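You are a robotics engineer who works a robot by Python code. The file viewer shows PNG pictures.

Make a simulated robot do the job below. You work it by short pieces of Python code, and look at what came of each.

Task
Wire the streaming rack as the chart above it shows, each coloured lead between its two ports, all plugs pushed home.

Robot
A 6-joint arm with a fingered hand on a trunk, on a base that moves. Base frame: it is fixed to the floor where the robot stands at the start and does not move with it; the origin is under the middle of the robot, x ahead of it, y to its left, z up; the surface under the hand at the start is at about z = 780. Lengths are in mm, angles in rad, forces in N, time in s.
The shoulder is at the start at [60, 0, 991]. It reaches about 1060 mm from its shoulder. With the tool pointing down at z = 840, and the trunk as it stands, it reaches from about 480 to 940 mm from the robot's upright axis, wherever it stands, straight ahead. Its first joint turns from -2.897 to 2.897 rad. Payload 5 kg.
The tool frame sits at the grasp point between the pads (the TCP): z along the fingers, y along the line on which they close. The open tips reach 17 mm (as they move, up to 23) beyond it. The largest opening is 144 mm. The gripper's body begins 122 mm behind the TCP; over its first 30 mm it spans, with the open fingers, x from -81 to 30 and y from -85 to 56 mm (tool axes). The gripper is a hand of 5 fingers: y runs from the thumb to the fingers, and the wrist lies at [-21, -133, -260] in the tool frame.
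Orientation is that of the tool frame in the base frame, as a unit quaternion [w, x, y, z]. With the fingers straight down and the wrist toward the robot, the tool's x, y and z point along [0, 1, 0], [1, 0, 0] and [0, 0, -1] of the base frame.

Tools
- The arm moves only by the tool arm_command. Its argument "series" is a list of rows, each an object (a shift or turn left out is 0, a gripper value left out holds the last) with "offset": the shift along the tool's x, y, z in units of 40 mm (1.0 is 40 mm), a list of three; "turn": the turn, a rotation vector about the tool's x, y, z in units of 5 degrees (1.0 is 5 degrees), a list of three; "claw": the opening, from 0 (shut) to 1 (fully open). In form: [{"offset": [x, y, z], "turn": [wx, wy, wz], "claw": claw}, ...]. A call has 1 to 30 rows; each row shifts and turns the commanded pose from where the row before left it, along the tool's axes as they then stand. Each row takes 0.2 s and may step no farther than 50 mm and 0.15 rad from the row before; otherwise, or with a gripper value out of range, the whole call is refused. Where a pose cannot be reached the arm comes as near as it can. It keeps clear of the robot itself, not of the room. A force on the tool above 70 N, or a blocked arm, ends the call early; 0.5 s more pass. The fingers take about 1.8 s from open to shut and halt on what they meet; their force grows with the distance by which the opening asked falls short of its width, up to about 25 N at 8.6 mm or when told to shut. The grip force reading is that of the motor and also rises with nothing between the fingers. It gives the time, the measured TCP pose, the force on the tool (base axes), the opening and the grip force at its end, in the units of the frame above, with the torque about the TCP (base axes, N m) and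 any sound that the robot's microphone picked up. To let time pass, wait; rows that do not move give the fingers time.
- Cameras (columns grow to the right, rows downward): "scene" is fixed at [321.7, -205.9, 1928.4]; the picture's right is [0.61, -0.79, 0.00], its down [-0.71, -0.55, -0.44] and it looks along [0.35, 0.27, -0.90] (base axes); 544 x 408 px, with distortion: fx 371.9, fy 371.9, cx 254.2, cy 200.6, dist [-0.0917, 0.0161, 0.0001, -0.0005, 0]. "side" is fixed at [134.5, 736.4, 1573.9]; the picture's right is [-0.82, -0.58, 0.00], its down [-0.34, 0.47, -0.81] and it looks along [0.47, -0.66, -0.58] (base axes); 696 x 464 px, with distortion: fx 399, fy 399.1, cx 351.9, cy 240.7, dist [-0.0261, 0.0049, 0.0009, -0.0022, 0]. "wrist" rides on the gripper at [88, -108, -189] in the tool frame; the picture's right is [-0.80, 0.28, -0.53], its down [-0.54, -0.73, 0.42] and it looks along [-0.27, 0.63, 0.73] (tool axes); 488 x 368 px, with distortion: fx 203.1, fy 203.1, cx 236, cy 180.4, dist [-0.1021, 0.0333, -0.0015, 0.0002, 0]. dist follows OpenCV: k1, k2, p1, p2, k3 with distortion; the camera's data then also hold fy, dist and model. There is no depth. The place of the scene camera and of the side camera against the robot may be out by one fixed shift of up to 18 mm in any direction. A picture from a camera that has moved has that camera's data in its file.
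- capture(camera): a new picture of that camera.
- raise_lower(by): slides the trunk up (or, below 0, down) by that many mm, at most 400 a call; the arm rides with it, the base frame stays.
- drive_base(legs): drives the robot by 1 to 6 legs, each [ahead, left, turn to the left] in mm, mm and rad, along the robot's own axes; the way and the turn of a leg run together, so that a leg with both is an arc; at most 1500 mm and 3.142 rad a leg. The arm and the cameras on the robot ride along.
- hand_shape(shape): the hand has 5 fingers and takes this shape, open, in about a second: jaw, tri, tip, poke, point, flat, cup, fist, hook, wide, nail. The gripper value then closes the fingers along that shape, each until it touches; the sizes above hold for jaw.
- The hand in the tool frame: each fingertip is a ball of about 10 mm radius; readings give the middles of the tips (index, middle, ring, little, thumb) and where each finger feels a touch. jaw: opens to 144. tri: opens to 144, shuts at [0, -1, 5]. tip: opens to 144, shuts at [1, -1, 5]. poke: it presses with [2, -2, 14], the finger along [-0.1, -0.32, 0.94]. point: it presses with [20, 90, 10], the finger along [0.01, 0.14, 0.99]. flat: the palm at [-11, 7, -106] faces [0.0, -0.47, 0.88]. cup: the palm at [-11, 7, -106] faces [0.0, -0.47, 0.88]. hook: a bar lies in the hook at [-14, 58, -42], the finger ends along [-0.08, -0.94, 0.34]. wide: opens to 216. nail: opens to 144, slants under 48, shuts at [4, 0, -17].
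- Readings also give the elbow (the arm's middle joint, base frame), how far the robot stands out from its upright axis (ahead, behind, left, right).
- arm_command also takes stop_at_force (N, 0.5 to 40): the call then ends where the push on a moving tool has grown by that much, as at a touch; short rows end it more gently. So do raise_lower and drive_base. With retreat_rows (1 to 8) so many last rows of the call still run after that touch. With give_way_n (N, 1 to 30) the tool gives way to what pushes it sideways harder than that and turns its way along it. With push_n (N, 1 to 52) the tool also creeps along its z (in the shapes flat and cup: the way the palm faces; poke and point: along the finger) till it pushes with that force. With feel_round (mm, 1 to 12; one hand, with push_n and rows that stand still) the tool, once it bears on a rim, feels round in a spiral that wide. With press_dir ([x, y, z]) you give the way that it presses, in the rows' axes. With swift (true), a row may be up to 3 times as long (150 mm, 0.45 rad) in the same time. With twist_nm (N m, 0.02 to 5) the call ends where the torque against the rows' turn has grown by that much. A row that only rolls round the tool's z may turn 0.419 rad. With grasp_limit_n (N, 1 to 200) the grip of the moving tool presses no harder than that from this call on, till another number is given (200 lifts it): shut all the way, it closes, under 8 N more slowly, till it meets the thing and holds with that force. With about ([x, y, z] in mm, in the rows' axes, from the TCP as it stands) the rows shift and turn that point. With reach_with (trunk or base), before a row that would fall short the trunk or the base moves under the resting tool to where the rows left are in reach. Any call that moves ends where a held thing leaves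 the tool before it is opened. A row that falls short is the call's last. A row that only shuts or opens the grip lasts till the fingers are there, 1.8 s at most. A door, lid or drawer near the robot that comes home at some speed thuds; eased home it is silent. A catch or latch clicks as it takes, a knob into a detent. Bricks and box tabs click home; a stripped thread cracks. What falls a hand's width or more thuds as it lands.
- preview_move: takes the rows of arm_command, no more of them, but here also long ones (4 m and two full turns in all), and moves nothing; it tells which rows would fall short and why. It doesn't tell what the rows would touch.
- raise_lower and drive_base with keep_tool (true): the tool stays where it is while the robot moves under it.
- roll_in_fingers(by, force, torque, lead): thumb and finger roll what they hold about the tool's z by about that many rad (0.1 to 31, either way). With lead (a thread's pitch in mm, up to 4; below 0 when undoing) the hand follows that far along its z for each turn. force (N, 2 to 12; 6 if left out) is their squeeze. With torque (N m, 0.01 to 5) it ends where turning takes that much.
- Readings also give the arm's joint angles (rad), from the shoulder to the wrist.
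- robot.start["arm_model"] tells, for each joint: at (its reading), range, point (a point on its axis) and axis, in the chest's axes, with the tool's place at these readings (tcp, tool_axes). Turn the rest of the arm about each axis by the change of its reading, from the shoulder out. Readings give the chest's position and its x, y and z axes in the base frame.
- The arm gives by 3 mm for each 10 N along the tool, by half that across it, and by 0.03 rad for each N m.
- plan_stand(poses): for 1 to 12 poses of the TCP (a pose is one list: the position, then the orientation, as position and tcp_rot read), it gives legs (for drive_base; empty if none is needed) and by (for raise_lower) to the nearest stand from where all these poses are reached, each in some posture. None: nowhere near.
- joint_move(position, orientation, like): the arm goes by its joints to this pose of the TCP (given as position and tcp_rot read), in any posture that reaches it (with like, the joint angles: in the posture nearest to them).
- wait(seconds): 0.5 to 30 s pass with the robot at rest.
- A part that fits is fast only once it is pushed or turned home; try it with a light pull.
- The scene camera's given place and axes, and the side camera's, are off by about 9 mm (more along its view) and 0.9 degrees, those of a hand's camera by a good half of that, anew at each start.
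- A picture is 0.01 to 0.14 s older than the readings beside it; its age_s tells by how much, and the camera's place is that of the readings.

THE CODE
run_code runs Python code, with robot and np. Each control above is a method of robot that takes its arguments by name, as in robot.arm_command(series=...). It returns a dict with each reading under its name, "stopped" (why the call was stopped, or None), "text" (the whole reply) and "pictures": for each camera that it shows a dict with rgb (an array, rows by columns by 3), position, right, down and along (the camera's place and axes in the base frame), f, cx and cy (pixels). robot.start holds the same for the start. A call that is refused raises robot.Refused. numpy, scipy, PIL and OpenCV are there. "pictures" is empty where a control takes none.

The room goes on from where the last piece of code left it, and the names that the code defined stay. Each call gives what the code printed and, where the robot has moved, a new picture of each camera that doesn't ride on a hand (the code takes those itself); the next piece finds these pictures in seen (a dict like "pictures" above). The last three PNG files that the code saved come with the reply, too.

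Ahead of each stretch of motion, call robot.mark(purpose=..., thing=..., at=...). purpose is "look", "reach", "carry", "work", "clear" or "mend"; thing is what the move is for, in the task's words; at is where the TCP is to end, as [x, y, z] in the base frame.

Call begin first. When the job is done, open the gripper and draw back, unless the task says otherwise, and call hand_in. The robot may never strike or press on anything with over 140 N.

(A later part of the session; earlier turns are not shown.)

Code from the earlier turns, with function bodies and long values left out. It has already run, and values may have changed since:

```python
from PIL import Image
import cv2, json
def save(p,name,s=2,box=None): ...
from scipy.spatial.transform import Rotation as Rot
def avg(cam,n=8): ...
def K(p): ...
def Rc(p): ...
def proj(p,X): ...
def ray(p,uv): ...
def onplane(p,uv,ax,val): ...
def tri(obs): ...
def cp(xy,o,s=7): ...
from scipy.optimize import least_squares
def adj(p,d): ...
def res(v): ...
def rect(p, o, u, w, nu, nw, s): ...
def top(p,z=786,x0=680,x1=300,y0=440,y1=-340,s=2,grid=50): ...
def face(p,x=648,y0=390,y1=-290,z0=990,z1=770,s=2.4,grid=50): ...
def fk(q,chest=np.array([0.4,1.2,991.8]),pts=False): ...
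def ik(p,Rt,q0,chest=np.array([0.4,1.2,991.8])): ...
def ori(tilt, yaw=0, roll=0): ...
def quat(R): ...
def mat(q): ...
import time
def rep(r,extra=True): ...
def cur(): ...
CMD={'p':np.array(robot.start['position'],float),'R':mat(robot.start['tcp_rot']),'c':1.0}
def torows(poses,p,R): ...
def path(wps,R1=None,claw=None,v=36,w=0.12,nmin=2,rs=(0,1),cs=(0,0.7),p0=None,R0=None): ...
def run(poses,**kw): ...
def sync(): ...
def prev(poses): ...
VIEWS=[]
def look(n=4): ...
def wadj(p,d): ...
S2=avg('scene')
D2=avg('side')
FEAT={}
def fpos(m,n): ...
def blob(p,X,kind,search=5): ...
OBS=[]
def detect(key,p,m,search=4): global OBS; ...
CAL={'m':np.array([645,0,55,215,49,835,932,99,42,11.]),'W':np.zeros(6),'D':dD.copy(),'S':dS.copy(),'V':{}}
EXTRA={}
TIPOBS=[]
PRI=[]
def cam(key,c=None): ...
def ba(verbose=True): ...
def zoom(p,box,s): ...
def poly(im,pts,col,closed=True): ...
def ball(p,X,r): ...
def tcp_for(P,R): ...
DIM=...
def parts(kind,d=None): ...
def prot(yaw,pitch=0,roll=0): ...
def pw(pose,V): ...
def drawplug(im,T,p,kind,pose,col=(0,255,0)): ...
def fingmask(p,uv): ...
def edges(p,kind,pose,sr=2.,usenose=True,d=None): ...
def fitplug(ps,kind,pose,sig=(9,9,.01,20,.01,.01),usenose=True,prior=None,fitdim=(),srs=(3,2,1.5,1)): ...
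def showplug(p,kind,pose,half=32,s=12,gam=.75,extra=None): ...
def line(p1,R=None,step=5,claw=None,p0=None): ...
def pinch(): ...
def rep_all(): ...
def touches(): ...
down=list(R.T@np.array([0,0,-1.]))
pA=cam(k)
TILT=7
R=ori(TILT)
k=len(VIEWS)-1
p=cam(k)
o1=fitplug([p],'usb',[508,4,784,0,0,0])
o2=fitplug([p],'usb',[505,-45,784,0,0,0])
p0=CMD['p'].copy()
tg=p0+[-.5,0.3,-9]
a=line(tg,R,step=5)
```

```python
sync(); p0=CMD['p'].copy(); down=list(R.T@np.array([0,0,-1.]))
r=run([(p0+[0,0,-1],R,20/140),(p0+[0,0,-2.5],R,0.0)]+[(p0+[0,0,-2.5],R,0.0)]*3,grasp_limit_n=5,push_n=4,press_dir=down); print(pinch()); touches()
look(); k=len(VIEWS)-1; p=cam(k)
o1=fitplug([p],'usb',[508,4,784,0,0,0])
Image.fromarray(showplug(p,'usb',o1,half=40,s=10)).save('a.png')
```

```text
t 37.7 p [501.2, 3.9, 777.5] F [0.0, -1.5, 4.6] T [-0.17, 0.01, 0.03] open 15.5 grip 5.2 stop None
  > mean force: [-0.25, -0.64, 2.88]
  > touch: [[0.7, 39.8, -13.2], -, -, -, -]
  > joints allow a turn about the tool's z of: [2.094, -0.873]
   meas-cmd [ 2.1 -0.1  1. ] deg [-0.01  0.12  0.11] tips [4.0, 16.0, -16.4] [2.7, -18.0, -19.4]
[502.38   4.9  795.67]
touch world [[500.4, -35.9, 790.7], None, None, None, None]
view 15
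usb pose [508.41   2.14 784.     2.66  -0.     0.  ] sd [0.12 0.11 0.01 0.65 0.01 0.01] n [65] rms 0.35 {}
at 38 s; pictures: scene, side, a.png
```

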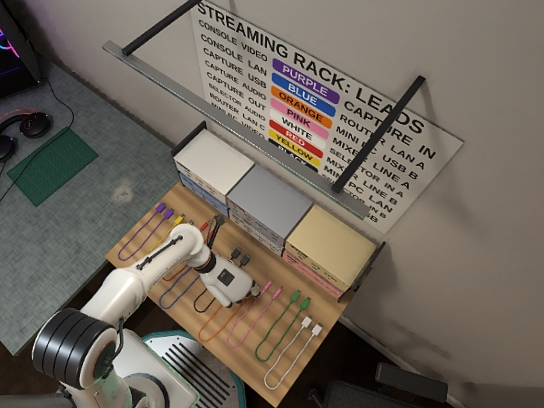

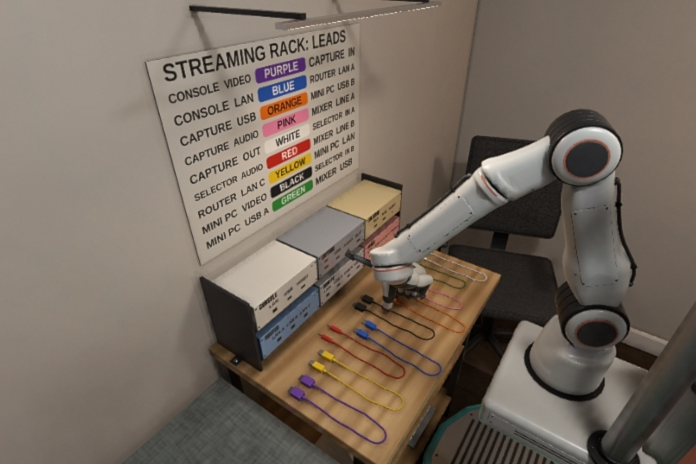

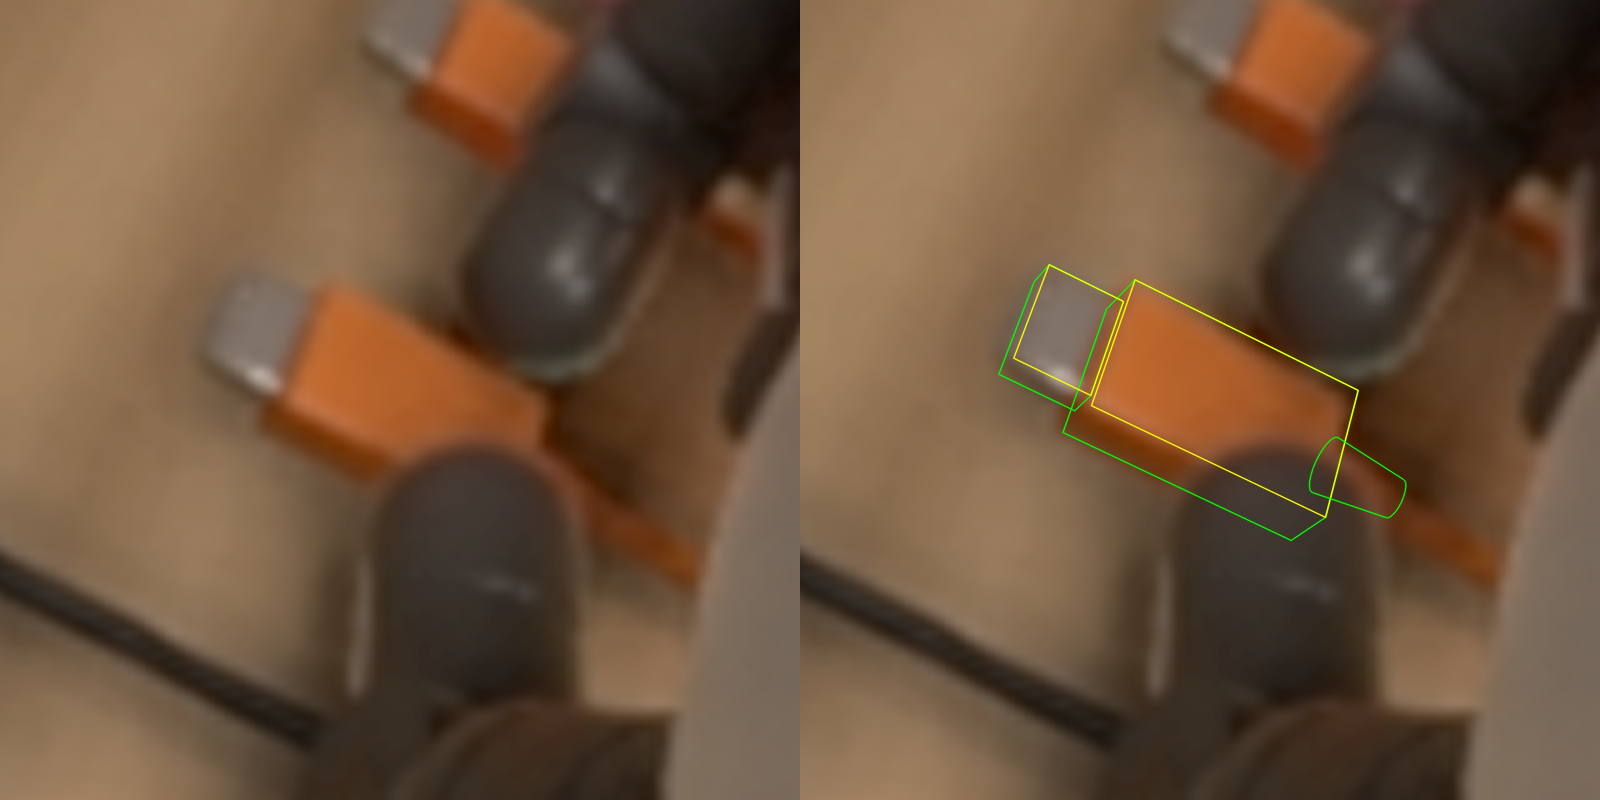

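```python
sync(); p0=CMD['p'].copy()
r=run([(p0+[0,0,-1],R,0.0)]*3,grasp_limit_n=12,push_n=4,press_dir=down); print(pinch()); touches()
look(); k=len(VIEWS)-1; p=cam(k)
o1=fitplug([p],'usb',[508,4,784,0,0,0])
Image.fromarray(showplug(p,'usb',o1,half=40,s=10)).save('a.png')
```

```text
t 39.1 p [501.0, 4.0, 778.0] F [0.8, -0.9, 6.7] T [-0.11, 0.0, 0.02] open 11.1 grip 12.3 stop None
  > mean force: [-0.4, -0.56, 5.48]
  > touch: [[-0.1, 7.9, -9.2], -, -, -, [-0.5, -7.9, -7.8]]
  > joints allow a turn about the tool's z of: [2.094, -0.873]
   meas-cmd [-0.2  0.1  1.5] deg [-0.01  0.    0.11] tips [4.6, 14.8, -16.0] [3.1, -16.0, -18.0]
[502.75   4.61 795.34]
touch world [[499.8, -3.9, 787.1], None, None, None, [499.5, 11.9, 785.7]]
view 16
usb pose [507.29   2.02 784.     0.38  -0.     0.  ] sd [0.12 0.12 0.01 0.72 0.01 0.01] n [62] rms 0.43 {}
at 39 s; pictures: scene, side, a.png
```

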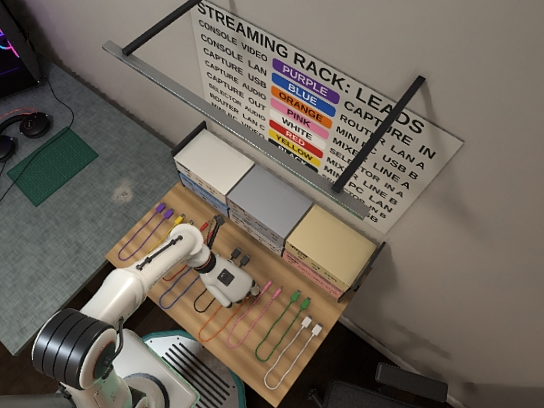

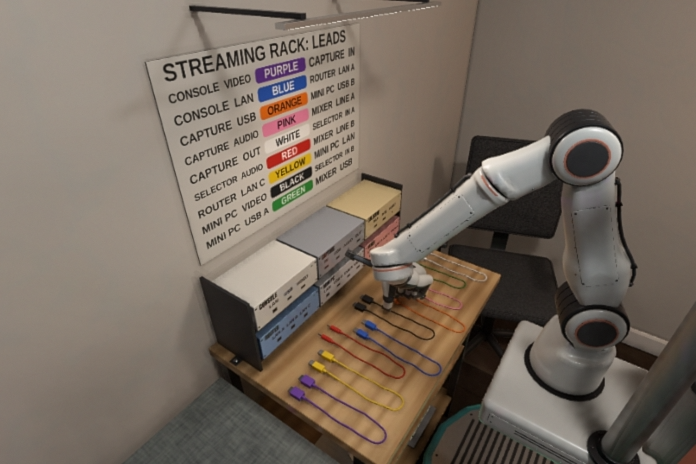

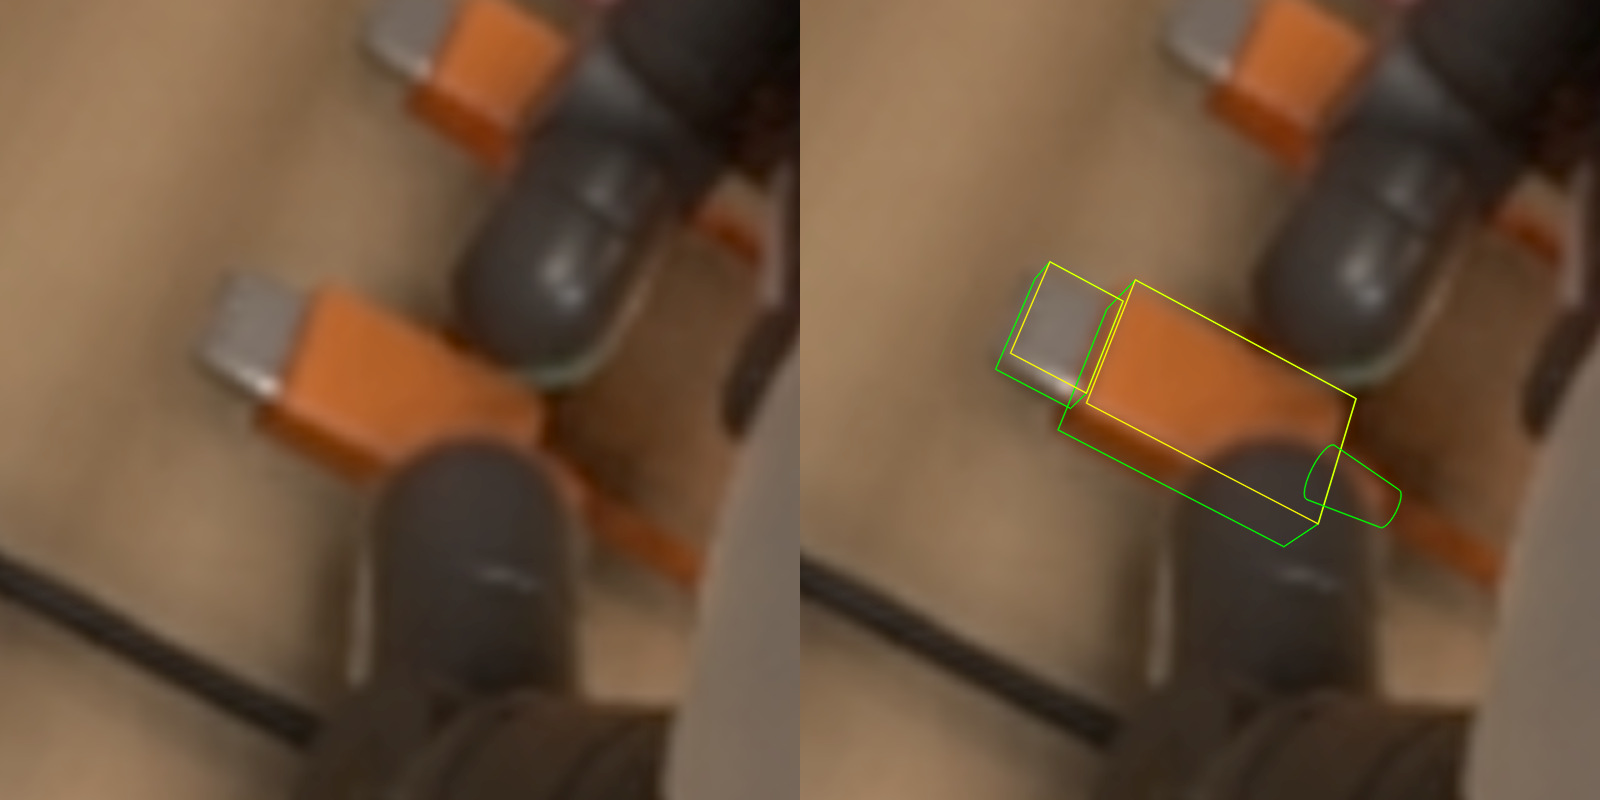

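```python
robot.mark(purpose='carry',thing='orange lead, first plug',at=[600,31,826])
sync(); p0=CMD['p'].copy()
r=run([(p0+[0,0,d],R,0.0) for d in(2,6,12,20)]); print(pinch()); touches()
look(); k=len(VIEWS)-1; p=cam(k)
o2=fitplug([p],'usb',[508,3,784.5+cur()[0][2]-p0[2],0,0,0],sig=(5,5,.7,10,5,5))
Image.fromarray(showplug(p,'usb',o2,half=40,s=10)).save('a.png')
```

```text
t 40.3 p [499.7, 3.4, 796.9] F [0.2, 0.2, 0.3] T [0.0, -0.03, -0.02] open 10.7 grip 5.9 stop None
  > touch: [[-0.7, 8.3, -8.6], -, -, -, [-1.1, -7.8, -8.3]]
  > joints allow a turn about the tool's z of: [2.094, -0.873]
   meas-cmd [-1.3 -0.6 -1.1] deg [0.21 0.12 0.24] tips [4.6, 14.8, -16.0] [2.4, -17.5, -18.3]
[501.11   4.69 814.35]
touch world [[498.0, -4.9, 805.3], None, None, None, [497.6, 11.2, 805.0]]
view 17
usb pose [507.58   1.12 803.09  -0.09  -9.2   34.85] sd [0.22 0.47 0.79 0.88 1.48 0.9 ] n [57] rms 0.39 {}
at 40 s; pictures: scene, side, a.png
```

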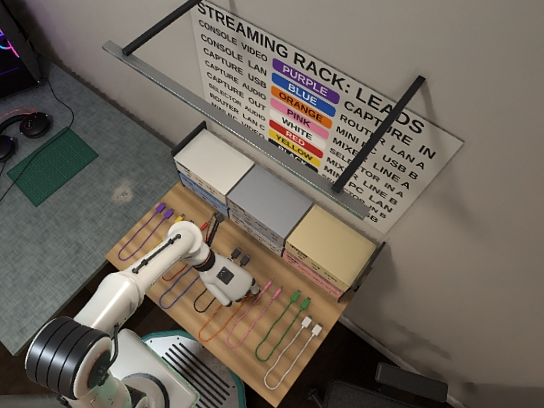

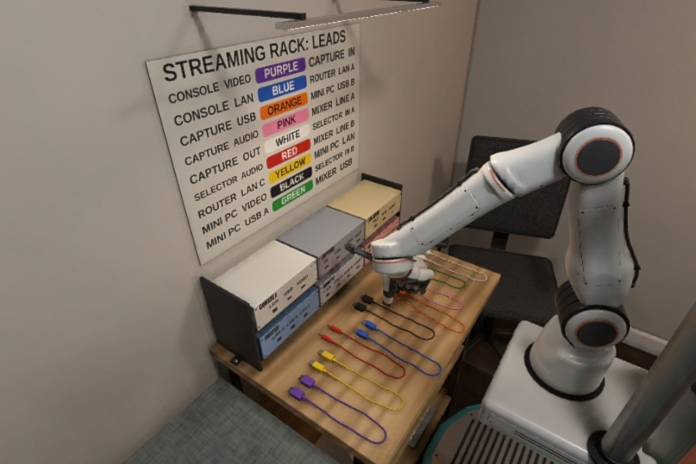

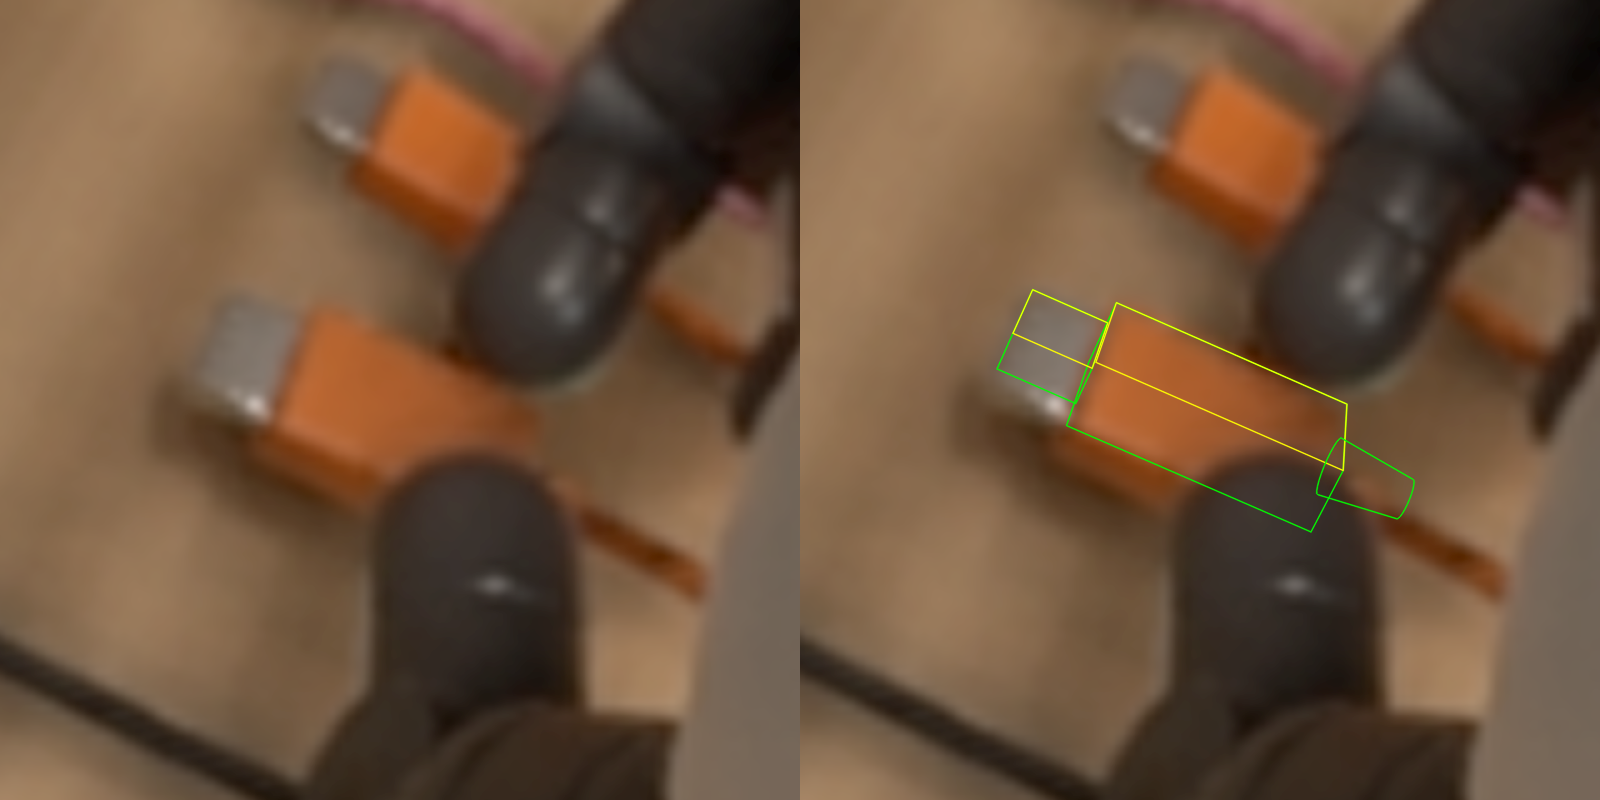

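```python
def hullmask(uv,shape,o,ss):
    m=np.zeros(shape,np.uint8); h=cv2.convexHull(((uv-o+.5)*ss-.5).astype(np.float32)); cv2.fillConvexPoly(m,np.round(h.reshape(-1,2)*16).astype(np.int32),255,cv2.LINE_8,4); return m>0
def softpoly(uv,X,Y):
    h=cv2.convexHull(uv.astype(np.float32),returnPoints=False).ravel(); P=uv[h]; c=P.mean(0); d=np.full(X.shape,1e9)
    for a,b in zip(P,np.roll(P,-1,0)):
        l=np.linalg.norm(b-a)
        if l<1e-6: continue
        n=np.array([b[1]-a[1],a[0]-b[0]])/l
        if n@(a-c)<0: n=-n
        d=np.minimum(d,-((X-a[0])*n[0]+(Y-a[1])*n[1]))
    return d
def layers(p,kind,pose,X,Y,ss,d=None):
    P=parts(kind,d); uv=[proj(p,pw(pose,V)) for V in P]; cov=lambda u:np.clip(softpoly(u,X,Y)*ss+.5,0,1)
    cl=prot(*pose[3:6]).T@(p['position']-np.array(pose[:3])); dd=d or DIM[kind]
    body,nose,rel=cov(uv[0]),cov(uv[1]),cov(uv[2])
    if kind=='aud':
        B=[body]; N=[nose]
    else:
        t=np.minimum(cov(uv[0][[1,3,5,7]]),body); f=np.minimum(cov(uv[0][[4,5,6,7]]),body-t) if cl[0]>dd['L']/2 else 0*t
        B=[t,body-t-f,f]; nt=np.minimum(cov(uv[1][[1,3,5,7]]),nose); N=[nt,nose-nt]
    if cl[0]>dd['L']/2: B=[b*(1-nose) for b in B]
    else: N=[n*(1-body) for n in N]
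    return B+N+[rel*(1-body)]
def fitR(ps,kind,pose,sig=(9,9,.01,20,.01,.01),prior=None,fitdim=(),iters=2,margin=3.5,front=None,show=False,occl=None,quiet=False):
    pose=np.array(pose,float); p0=pose.copy(); d=dict(DIM[kind]); d0=np.array([d[k] for k in fitdim],float); v=np.r_[pose,d0]; ss=2
    for it in range(iters+1):
        D=[]
        for p in ps:
            P=parts(kind,d); uv=[proj(p,pw(v[:6],V)) for V in P]; al=np.vstack(uv[:2]); o=np.floor(al.min(0)-margin-4).astype(int); e=np.ceil(al.max(0)+margin+4).astype(int)
            o=np.maximum(o,0); e=np.minimum(e,[p['rgb'].shape[1],p['rgb'].shape[0]])
            xs,ys=np.meshgrid(np.arange(o[0],e[0]),np.arange(o[1],e[1])); X,Y=np.meshgrid(o[0]-.5+(np.arange((e[0]-o[0])*ss)+.5)/ss,o[1]-.5+(np.arange((e[1]-o[1])*ss)+.5)/ss)
            m=(np.maximum(softpoly(uv[0],xs,ys),softpoly(uv[1],xs,ys))>-(margin+(1.5 if it==0 else 0)))
            I=(p['f32'] if 'f32' in p else p['rgb'].astype(np.float32))[o[1]:e[1],o[0]:e[0]]
            pts=np.c_[xs.ravel(),ys.ravel()]
            m&=~handmask(p,pts).reshape(xs.shape)
            if occl is not None: m&=~occl(p,pts).reshape(xs.shape)
            I=I[m]; lum=I.mean(1,keepdims=True)+8; F=np.c_[np.log(lum)*.6,(I/lum)*1.5]
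            xn=(xs[m]-xs[m].mean())/20; yn=(ys[m]-ys[m].mean())/20
            D.append((p,X,Y,m,F,xn,yn,xs.shape))
        def f(v,out=None):
            dd=dict(d); dd.update(zip(fitdim,v[6:])); r=[]
            for p,X,Y,m,F,xn,yn,sh in D:
                L=layers(p,kind,v[:6],X,Y,ss,dd); L=[cv2.GaussianBlur(l.reshape(sh[0],ss,sh[1],ss).mean((1,3)),(0,0),.65)[m] for l in L]
                bg=1-sum(L); A=np.c_[np.array(L).T,bg,bg*xn,bg*yn,L[0]*xn,L[0]*yn]
                C=np.linalg.solve(A.T@A+1e-3*np.eye(A.shape[1]),A.T@F); E=A@C-F; r.append(E.ravel()/.06)
            r.append((v[:6]-p0)/sig); r.append((v[6:]-d0)/1.5)
            if prior: r.append(np.array(prior(v[:6])))
            return np.concatenate(r)
        st=np.r_[.1,.1,.1,.3,.3,.3,[.1]*len(fitdim)]
        def jac(v):
            f0=f(v); J=np.zeros((len(f0),len(v)))
            for i in range(len(v)):
                w=v.copy(); w[i]+=st[i]; J[:,i]=(f(w)-f0)/st[i]
            return J
        so=least_squares(f,v,jac=jac,loss='soft_l1',max_nfev=15,x_scale=st*5); v=so.x; d.update(zip(fitdim,v[6:]))
    sd=np.sqrt(np.diag(np.linalg.inv(so.jac.T@so.jac)))
    if not quiet: print(kind,'pose',v[:6],'sd',sd[:6],'rms %.2f'%np.sqrt((so.fun**2).mean()),{k:round(float(x),1) for k,x in zip(fitdim,v[6:])})
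    return v[:6]
def handmask(p,uv):
    out=np.zeros(len(uv),bool)
    if 'tips' not in p: return out
    nail=p['tips'][0][2]<-8; pc=p.get('nom',p)
    L=((4,np.array([0.0,-.92,-.38]),11.5,32),(0,np.array([0.05,.9,-.42]),9.5,30)) if nail else ((4,np.array([.15,-.3,-.94]),11.5,60),(0,np.array([.1,.32,-.94]),9.3,40))
    for i,dirn,rad,ln in L:
        for t in np.arange(0,ln,3):
            X=p['tcp']+p['R']@(p['tips'][i]+dirn*t); c=proj(pc,X)[0]; rr=np.linalg.norm(ball(pc,X,rad)-c,axis=1).mean()
            out|=np.linalg.norm(uv-c,axis=1)<rr+1.2
    return out
def hcam(k): return wadj(VIEWS[k],CAL['W'])   # consistent with the hand's own reading
t0=time.time()
for k in (2,4,7,8,11,14): fitR([hcam(k)],'usb',[508,4,784.5,0,0,0],fitdim=('L','w','h','nl'))
print(time.time()-t0)
a=fitR([hcam(16)],'usb',[508,3,784.5,0,0,0],sig=(5,5,.05,10,3,3))
b=fitR([hcam(17)],'usb',[508,3,803.4,0,0,0],sig=(5,5,1,10,10,5))
Image.fromarray(np.vstack([showplug(hcam(16),'usb',a,half=32,s=12),showplug(hcam(17),'usb',b,half=32,s=12)])).save('a.png')
```

```text
usb pose [509.07   5.18 784.5    2.58  -0.    -0.  ] sd [0.07 0.06 0.01 0.2  0.01 0.01] rms 0.63 {'L': 28.5, 'w': 15.8, 'h': 6.6, 'nl': 8.4}
usb pose [510.81   5.   784.5   -0.1    0.    -0.  ] sd [0.04 0.03 0.01 0.13 0.01 0.01] rms 0.83 {'L': 28.1, 'w': 15.7, 'h': 7.5, 'nl': 8.5}
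usb pose [510.24   4.83 784.5    1.94  -0.    -0.  ] sd [0.1  0.11 0.01 0.3  0.01 0.01] rms 0.66 {'L': 26.8, 'w': 15.4, 'h': 7.0, 'nl': 8.3}
usb pose [508.84   4.   784.5    1.13   0.    -0.  ] sd [0.06 0.07 0.01 0.26 0.01 0.01] rms 0.80 {'L': 27.9, 'w': 16.0, 'h': 6.6, 'nl': 8.6}
usb pose [509.54   3.8  784.5    1.02  -0.    -0.  ] sd [0.08 0.04 0.01 0.23 0.01 0.01] rms 0.72 {'L': 27.8, 'w': 16.0, 'h': 6.7, 'nl': 8.6}
usb pose [508.89   3.06 784.5    1.23  -0.    -0.  ] sd [0.07 0.04 0.01 0.2  0.01 0.01] rms 0.81 {'L': 28.4, 'w': 15.7, 'h': 6.5, 'nl': 8.8}
6.558475017547607
usb pose [507.95   1.26 784.48   3.76  -7.11  -6.73] sd [0.06 0.07 0.06 0.35 0.61 0.79] rms 1.27 {}
usb pose [509.53   6.46 806.98   2.84   1.79   1.02] sd [0.1  0.19 0.31 0.34 0.61 0.69] rms 1.00 {}
at 40 s; pictures: a.png
```

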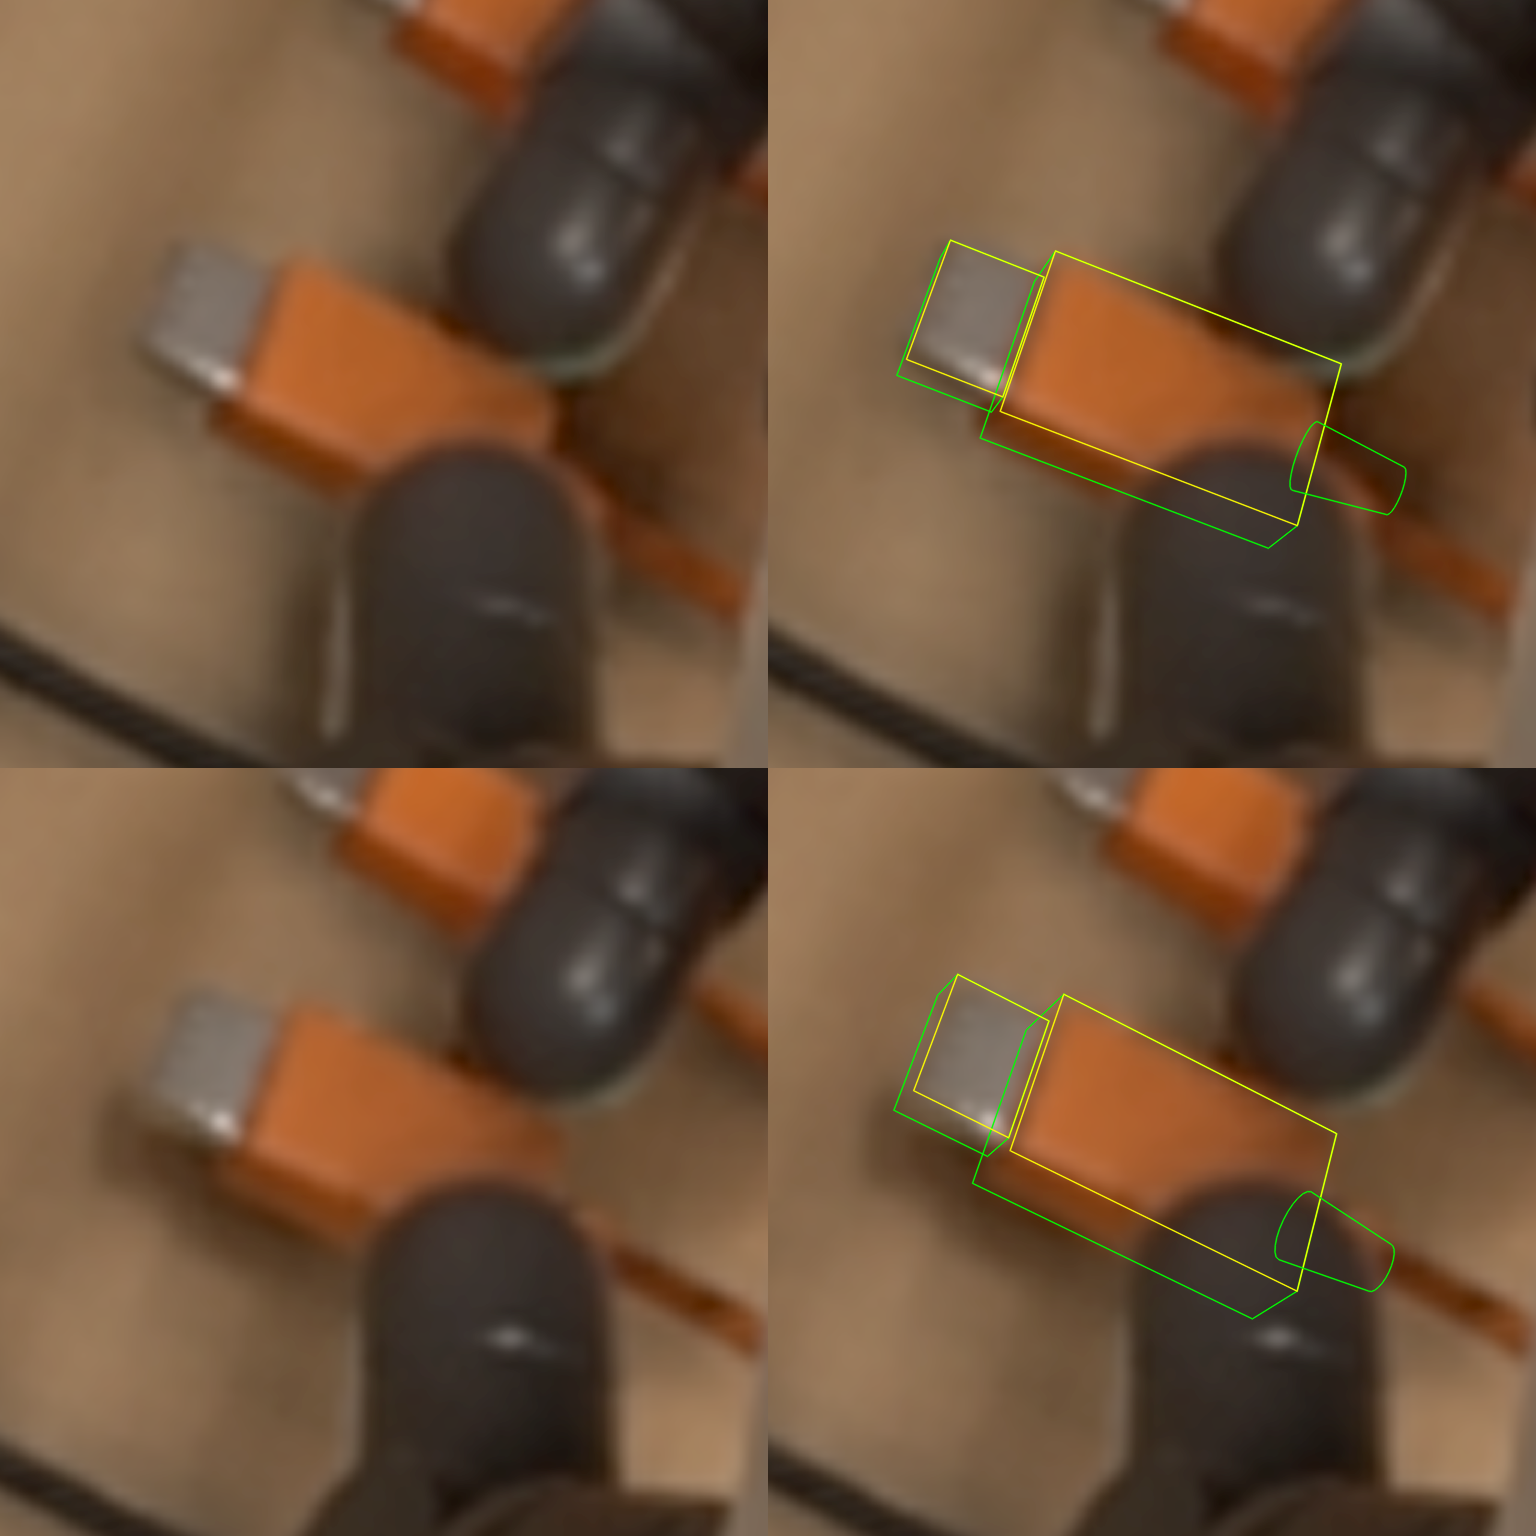

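```python
DIM['usb'].update(h=7.5,nl=8.5,w=15.8)
def fixzoom(k,box=(200,190,270,255),s=11,gam=.75):
    im,T=zoom(VIEWS[k],box,s); return (255*(im/255.)**gam).astype(np.uint8)
print(fpos(CAL['m'],'mUB'))
sync(); r=run(path([(503,15,818),(510,31,826)],R,claw=0.,v=20),grasp_limit_n=20); print(pinch()); touches()
look(); k=len(VIEWS)-1; p=hcam(k); save(p,'w.png',3); detect(k,p,CAL['m'],4)
Image.fromarray(np.hstack([fixzoom(17),fixzoom(k)])).save('a.png')
```

```text
[635.3   31.34 833.08]
t 41.3 p [510.4, 32.0, 825.9] F [0.5, -0.3, -0.4] T [0.02, 0.04, -0.03] open 9.3 grip 9.3 stop None
  > touch: [[-1.0, 7.6, -8.0], -, -, -, [-1.5, -8.3, -6.8]]
  > joints allow a turn about the tool's z of: [2.094, -1.222]
   meas-cmd [ 0.4  1.  -0.1] deg [-0.44 -0.34 -0.37] tips [5.0, 15.3, -16.1] [2.4, -17.5, -18.3]
[511.88  33.22 843.42]
touch world [[508.3, 24.5, 833.8], None, None, None, [508.1, 40.4, 832.4]]
view 18
18 kUSB:-0.8,-0.9 kAUD:-1.3,-0.8 kOUT:-2.3,-0.4 sA:-2.0,-0.3 sB:-1.6,-0.1 sAUD:-0.6,0.3 s211-1:-0.1,-0.2 mLAN:-0.3,-2.6 mUA:-1.0,-2.4 mUB:-1.1,-2.3 mVID:-1.5,-1.8 s101-1:-0.1,-2.3 xUSB:-2.0,-1.5 xA:-2.7,-1.7
at 41 s; pictures: scene, side, w.png, a.png
```

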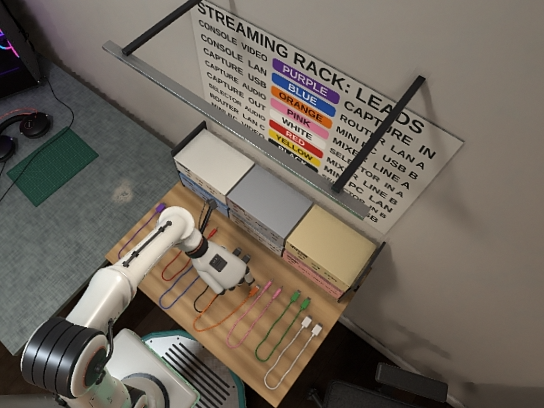

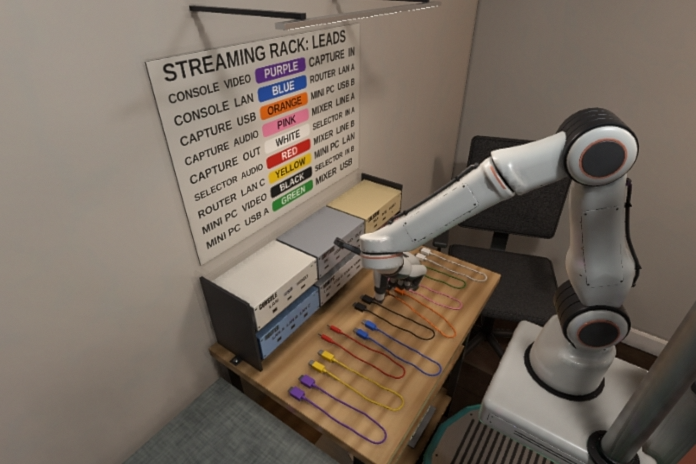

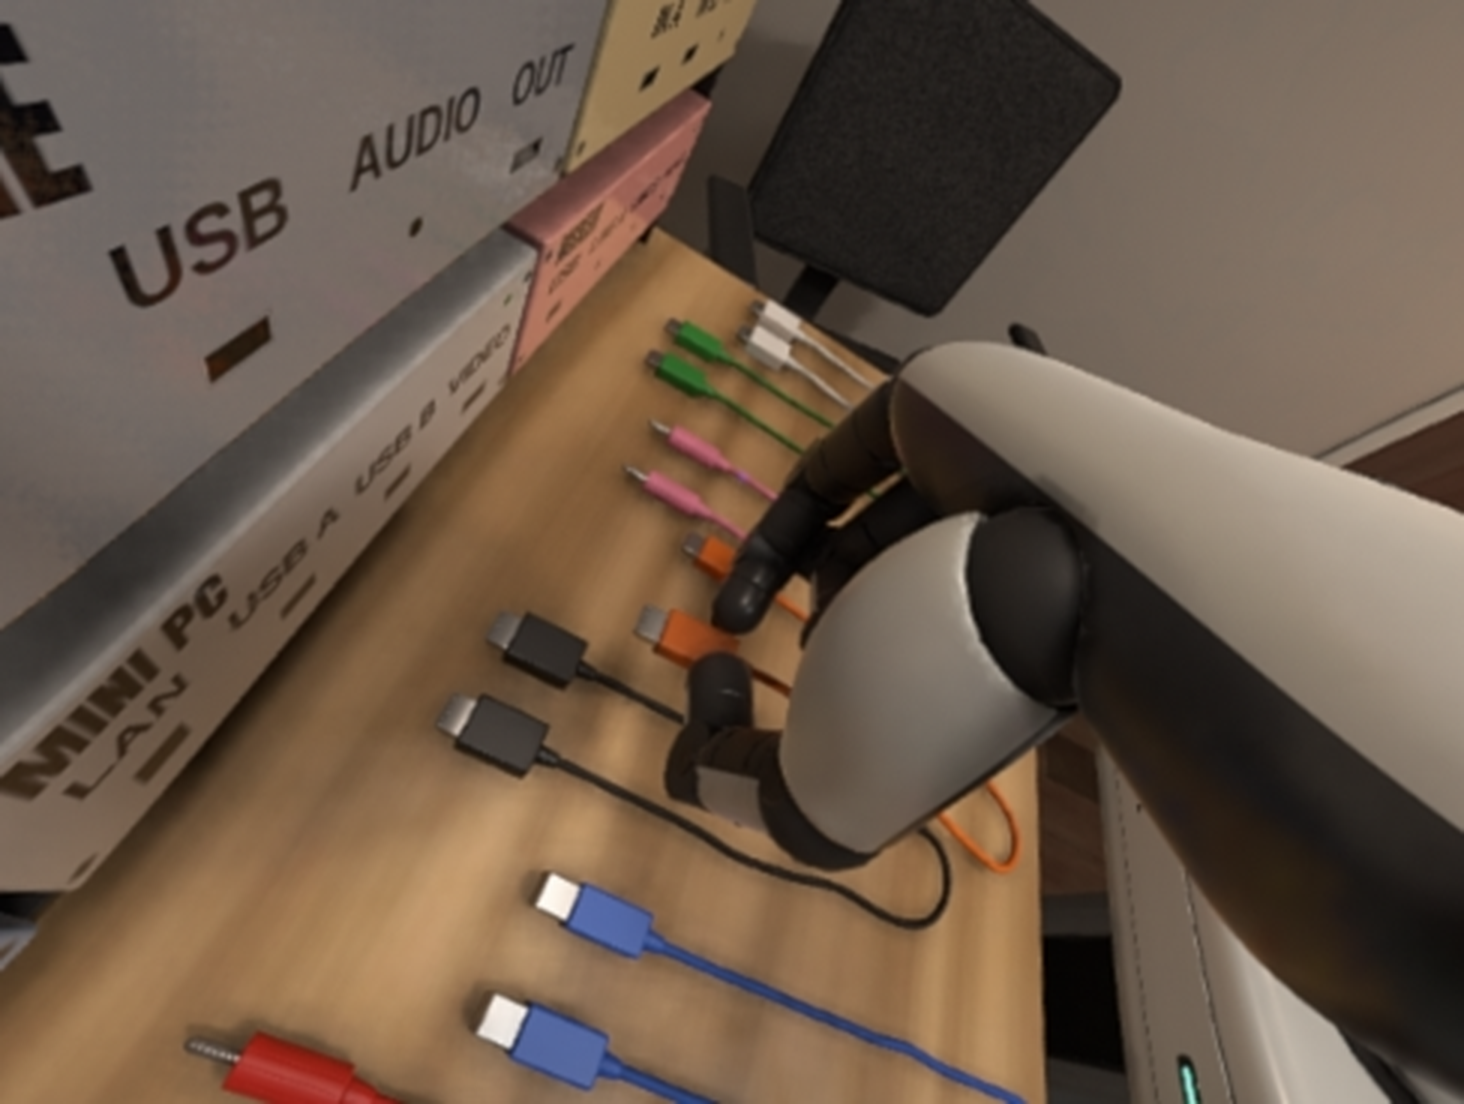

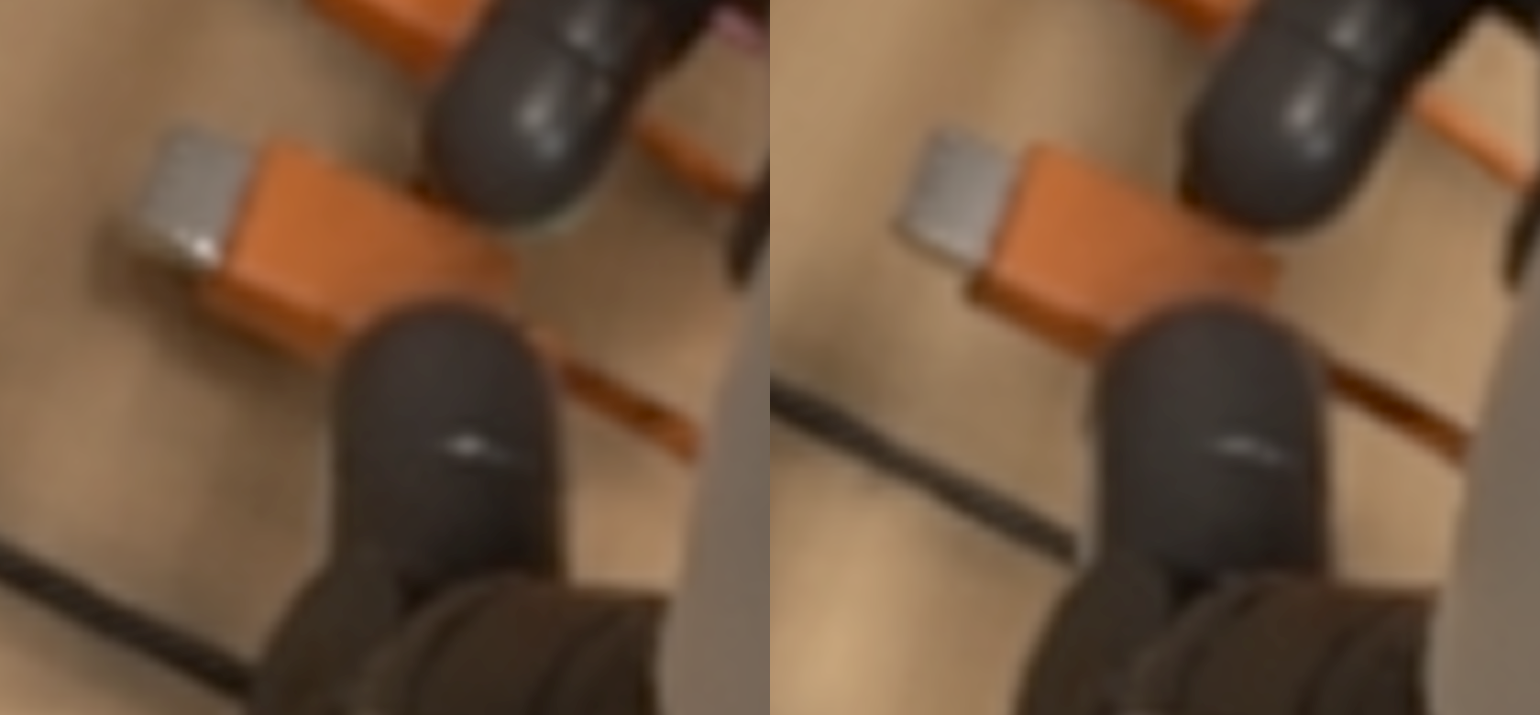

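```python
def vadj(p,d):
    q=dict(p); Rd=Rot.from_rotvec(d[3:6]).as_matrix(); t=p['tcp']
    q['position']=t+Rd@(np.array(p['position'])-t)+d[:3]; q['tcp']=t+d[:3]; q['R']=Rd@p['R']
    for k in('right','down','along'): q[k]=Rd@np.array(p[k])
    return q
def cam(key,c=None):
    c=c or CAL
    if key=='D': return adj(D2,c['D'])
    if key=='S': return adj(S2,c['S'])
    p=wadj(VIEWS[key],c['W'])
    if key in c['V']: p=vadj(p,c['V'][key])
    return p
VS=np.array([.7,.7,.7,.003,.003,.003])
from scipy.sparse import lil_matrix
def ba(verbose=True):
    keys=sorted({o[0] for o in OBS if o[0] not in('D','S')}|{o[0] for v in EXTRA.values() for o in v if o[0] not in('D','S')})
    en=list(EXTRA); X0=np.array([tri([(cam(k),uv) for k,uv in EXTRA[n]])[0] for n in en])
    allk=['D','S']+keys
    grp={k:[o for o in OBS if o[0]==k] for k in allk}
    def unp(v): return {'m':v[:10],'W':v[10:16],'D':v[16:22],'S':v[22:28],'V':{k:v[28+6*i:34+6*i] for i,k in enumerate(keys)}},v[28+6*len(keys):].reshape(-1,3)
    def f(v,show=False):
        c,X=unp(v); cs={k:cam(k,c) for k in allk}; r=[]; FP={n:fpos(c['m'],n) for n in FEAT}
        for k in allk:
            if not grp[k]: continue
            e=proj(cs[k],[FP[o[1]] for o in grp[k]])-np.array([o[2] for o in grp[k]]); r.append(e.ravel()/.15)
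            if show: print(k,len(e),'rms %.2f max %.2f'%(np.sqrt((e**2).mean()),np.abs(e).max()),c['V'].get(k,np.zeros(6))*[1,1,1,57,57,57])
        for n,x in zip(en,X):
            for k,uv in EXTRA[n]: r.append((proj(cs[k],x)[0]-uv)/.4)
        for k,Xt,uv,sg in TIPOBS: r.append((proj(wadj(VIEWS[k],c['W']),Xt)[0]-uv)/sg)
        for fn in PRI: r.append(np.atleast_1d(fn(c,dict(zip(en,X)))))
        r+= [c['W']/[3.5,3.5,3.5,.006,.006,.006],c['D']/[12,12,12,.012,.012,.012],c['S']/[12,12,12,.012,.012,.012]]
        for k in keys: r.append(c['V'][k]/VS)
        return np.concatenate(r)
    v0=np.r_[CAL['m'],CAL['W'],CAL['D'],CAL['S'],np.concatenate([CAL['V'].get(k,np.zeros(6)) for k in keys]),X0.ravel()]
    so=least_squares(f,v0,loss='soft_l1',x_scale='jac',max_nfev=30); c,X=unp(so.x); CAL.update(c)
    sd=np.sqrt(np.diag(np.linalg.inv(so.jac.T@so.jac)))
    if verbose:
        f(so.x,True)
        print('m',c['m'],'yaw',np.degrees(c['m'][1]),'\nsd',sd[:10]); print('W',c['W']*[1,1,1,57,57,57],sd[10:16]*[1,1,1,57,57,57]); print('D',c['D']*[1,1,1,57,57,57],'S',c['S']*[1,1,1,57,57,57])
        print({n:x.round(1).tolist() for n,x in zip(en,X)})
import io,contextlib
def quiet(fn,*a,**k):
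    with contextlib.redirect_stdout(io.StringIO()): return fn(*a,**k)
CAL['V']={}
use=[2,3,4,6,7,8,10,11,13,14,16,17,18]
for k in use: quiet(detect,k,cam(k),CAL['m'],5)
# plugs lie on the table: touch readings put the top at 780.3
PRI[:]=[lambda c,X:(np.mean([X[n][2] for n in('r1','r2','k1','k2')])-785.6)/.7]
quiet(ba)
for k in use: quiet(detect,k,cam(k),CAL['m'],1.5)
ba()
```

```text
D 15 rms 0.06 max 0.14 [0. 0. 0. 0. 0. 0.]
S 16 rms 0.16 max 0.40 [0. 0. 0. 0. 0. 0.]
0 11 rms 0.06 max 0.17 [ 0.49  0.41  0.05  0.06 -0.07  0.07]
1 19 rms 0.14 max 0.34 [-0.34  0.08 -0.7  -0.07  0.03  0.05]
2 17 rms 0.09 max 0.28 [ 0.08 -0.09  0.79 -0.04  0.03  0.05]
3 14 rms 0.09 max 0.23 [-2.3   0.39  0.41  0.02  0.08 -0.06]
4 15 rms 0.10 max 0.26 [-1.61  0.2  -0.47  0.03 -0.    0.03]
5 14 rms 0.10 max 0.28 [-1.3  -0.3   0.21  0.02  0.06  0.06]
6 15 rms 0.09 max 0.19 [ 0.63  0.97 -0.98  0.07  0.06 -0.02]
7 17 rms 0.10 max 0.28 [-0.39 -0.62  1.21 -0.04 -0.    0.02]
8 18 rms 0.11 max 0.36 [ 0.48 -0.29  0.14  0.01 -0.08  0.05]
10 18 rms 0.09 max 0.32 [-0.11 -0.2  -1.02  0.08 -0.02  0.01]
11 8 rms 0.13 max 0.29 [-0.01 -0.71  0.18 -0.06 -0.02 -0.08]
13 8 rms 0.14 max 0.37 [ 0.21 -0.59  0.8  -0.03 -0.03 -0.  ]
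14 9 rms 0.11 max 0.32 [ 0.19 -0.02 -0.02  0.05  0.04  0.01]
16 8 rms 0.15 max 0.48 [ 0.65 -0.17 -0.64  0.11 -0.07 -0.  ]
17 10 rms 0.11 max 0.27 [ 0.69  0.52 -0.73  0.02 -0.01 -0.04]
18 12 rms 0.20 max 0.45 [ 0.04  0.52  0.1  -0.02 -0.01 -0.05]
m [634.82  -0.    56.83 210.83  47.98 835.08 929.97  97.49  41.75  11.39] yaw -0.26409235517117524 
sd [0.64 0.   0.94 0.49 0.11 0.86 0.88 0.23 0.11 0.04]
W [-0.26  3.93  4.82 -0.43 -0.29 -0.15] [0.62 0.65 1.05 0.07 0.12 0.16]
D [-1.78  7.27 -8.28 -0.32 -0.19 -0.78] S [-10.39  10.54  -2.83  -0.24   0.1    0.34]
{'y1': [536.1, 298.4, 787.1], 'y2': [536.7, 261.7, 788.0], 'r1': [573.3, 217.9, 786.0], 'r2': [573.1, 181.0, 786.0], 'b1': [506.5, 155.9, 787.8], 'b2': [505.3, 118.8, 788.1], 'k1': [565.6, 77.1, 786.0], 'k2': [565.4, 39.8, 786.1], 'consTR': [636.4, 164.7, 979.4], 'consBackR': [770.9, 165.1, 981.3], 'consBackL': [776.0, 367.7, 979.4]}
at 41 s; pictures: none, as the robot has not moved
```

```python
def pnp(k,search=4,verbose=True):
    CAL['V'].pop(k,None)
    for s in(search,1.5):
        quiet(detect,k,cam(k),CAL['m'],s); g=[o for o in OBS if o[0]==k]
        if len(g)<3: print('pnp: too few',len(g)); CAL['V'][k]=np.zeros(6); return cam(k)
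        P=np.array([fpos(CAL['m'],o[1]) for o in g]); U=np.array([o[2] for o in g]); b=hcam(k)
        so=least_squares(lambda d:np.r_[(proj(vadj(b,d),P)-U).ravel()/.15,d/[.8,.8,.8,.001,.001,.001]],np.zeros(6),loss='soft_l1',x_scale=[1,1,1,.003,.003,.003]); CAL['V'][k]=so.x
    sd=np.sqrt(np.diag(np.linalg.inv(so.jac.T@so.jac)))
    if verbose: print('pnp',k,len(g),'d',so.x[:3],'sd',sd[:3],'rms %.2f'%(np.sqrt((so.fun[:-6]**2).mean())*.15),'true tcp',cam(k)['tcp'],'cmd',CMD['p'])
    return cam(k)
for k in(14,16): 
    p=cam(k); q=fitR([p],'usb',[508,3,784.3,0,0,0]); print(q[:3]-p['tcp'])
p=pnp(18)
b=fitR([p],'usb',[p['tcp'][0]+8,p['tcp'][1],p['tcp'][2]+6.9,0,0,0],sig=(5,5,.01,10,.01,.01)); print(b[:3]-p['tcp'])
b2=fitR([p],'usb',b,sig=(5,5,.5,10,10,5)); print(b2[:3]-p['tcp'])
def nose(kind,pose): return pw(pose,np.array([[DIM[kind]['L']/2+DIM[kind]['nl'],0,0]]))[0]
print(nose('usb',b),nose('usb',b2),fpos(CAL['m'],'mUB'))
Image.fromarray(np.vstack([showplug(p,'usb',b,half=32,s=12),showplug(p,'usb',b2,half=32,s=12)])).save('a.png')
```

```text
usb pose [509.13   3.17 784.3    1.34  -0.    -0.  ] sd [0.05 0.04 0.01 0.2  0.01 0.01] rms 0.83 {}
[ 6.84 -0.21 -8.48]
usb pose [509.22   2.45 784.3    4.22  -0.    -0.  ] sd [0.05 0.06 0.01 0.29 0.01 0.01] rms 1.27 {}
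[ 7.57 -1.39  6.94]
pnp 18 12 d [0.03 0.51 0.12] sd [0.08 0.08 0.12] rms 0.20 true tcp [510.43  32.51 826.02] cmd [510.  31. 826.]
usb pose [519.97  32.71 832.92   3.23  -0.    -0.  ] sd [0.05 0.05 0.01 0.26 0.01 0.01] rms 0.77 {}
[9.54 0.2  6.9 ]
usb pose [519.42  31.27 830.59   2.21  -2.17  -3.6 ] sd [0.07 0.12 0.22 0.33 0.59 0.68] rms 0.75 {}
[ 8.99 -1.25  4.57]
[542.43  33.98 832.92] [541.88  32.13 829.74] [634.71  32.84 835.08]
at 41 s; pictures: a.png
```

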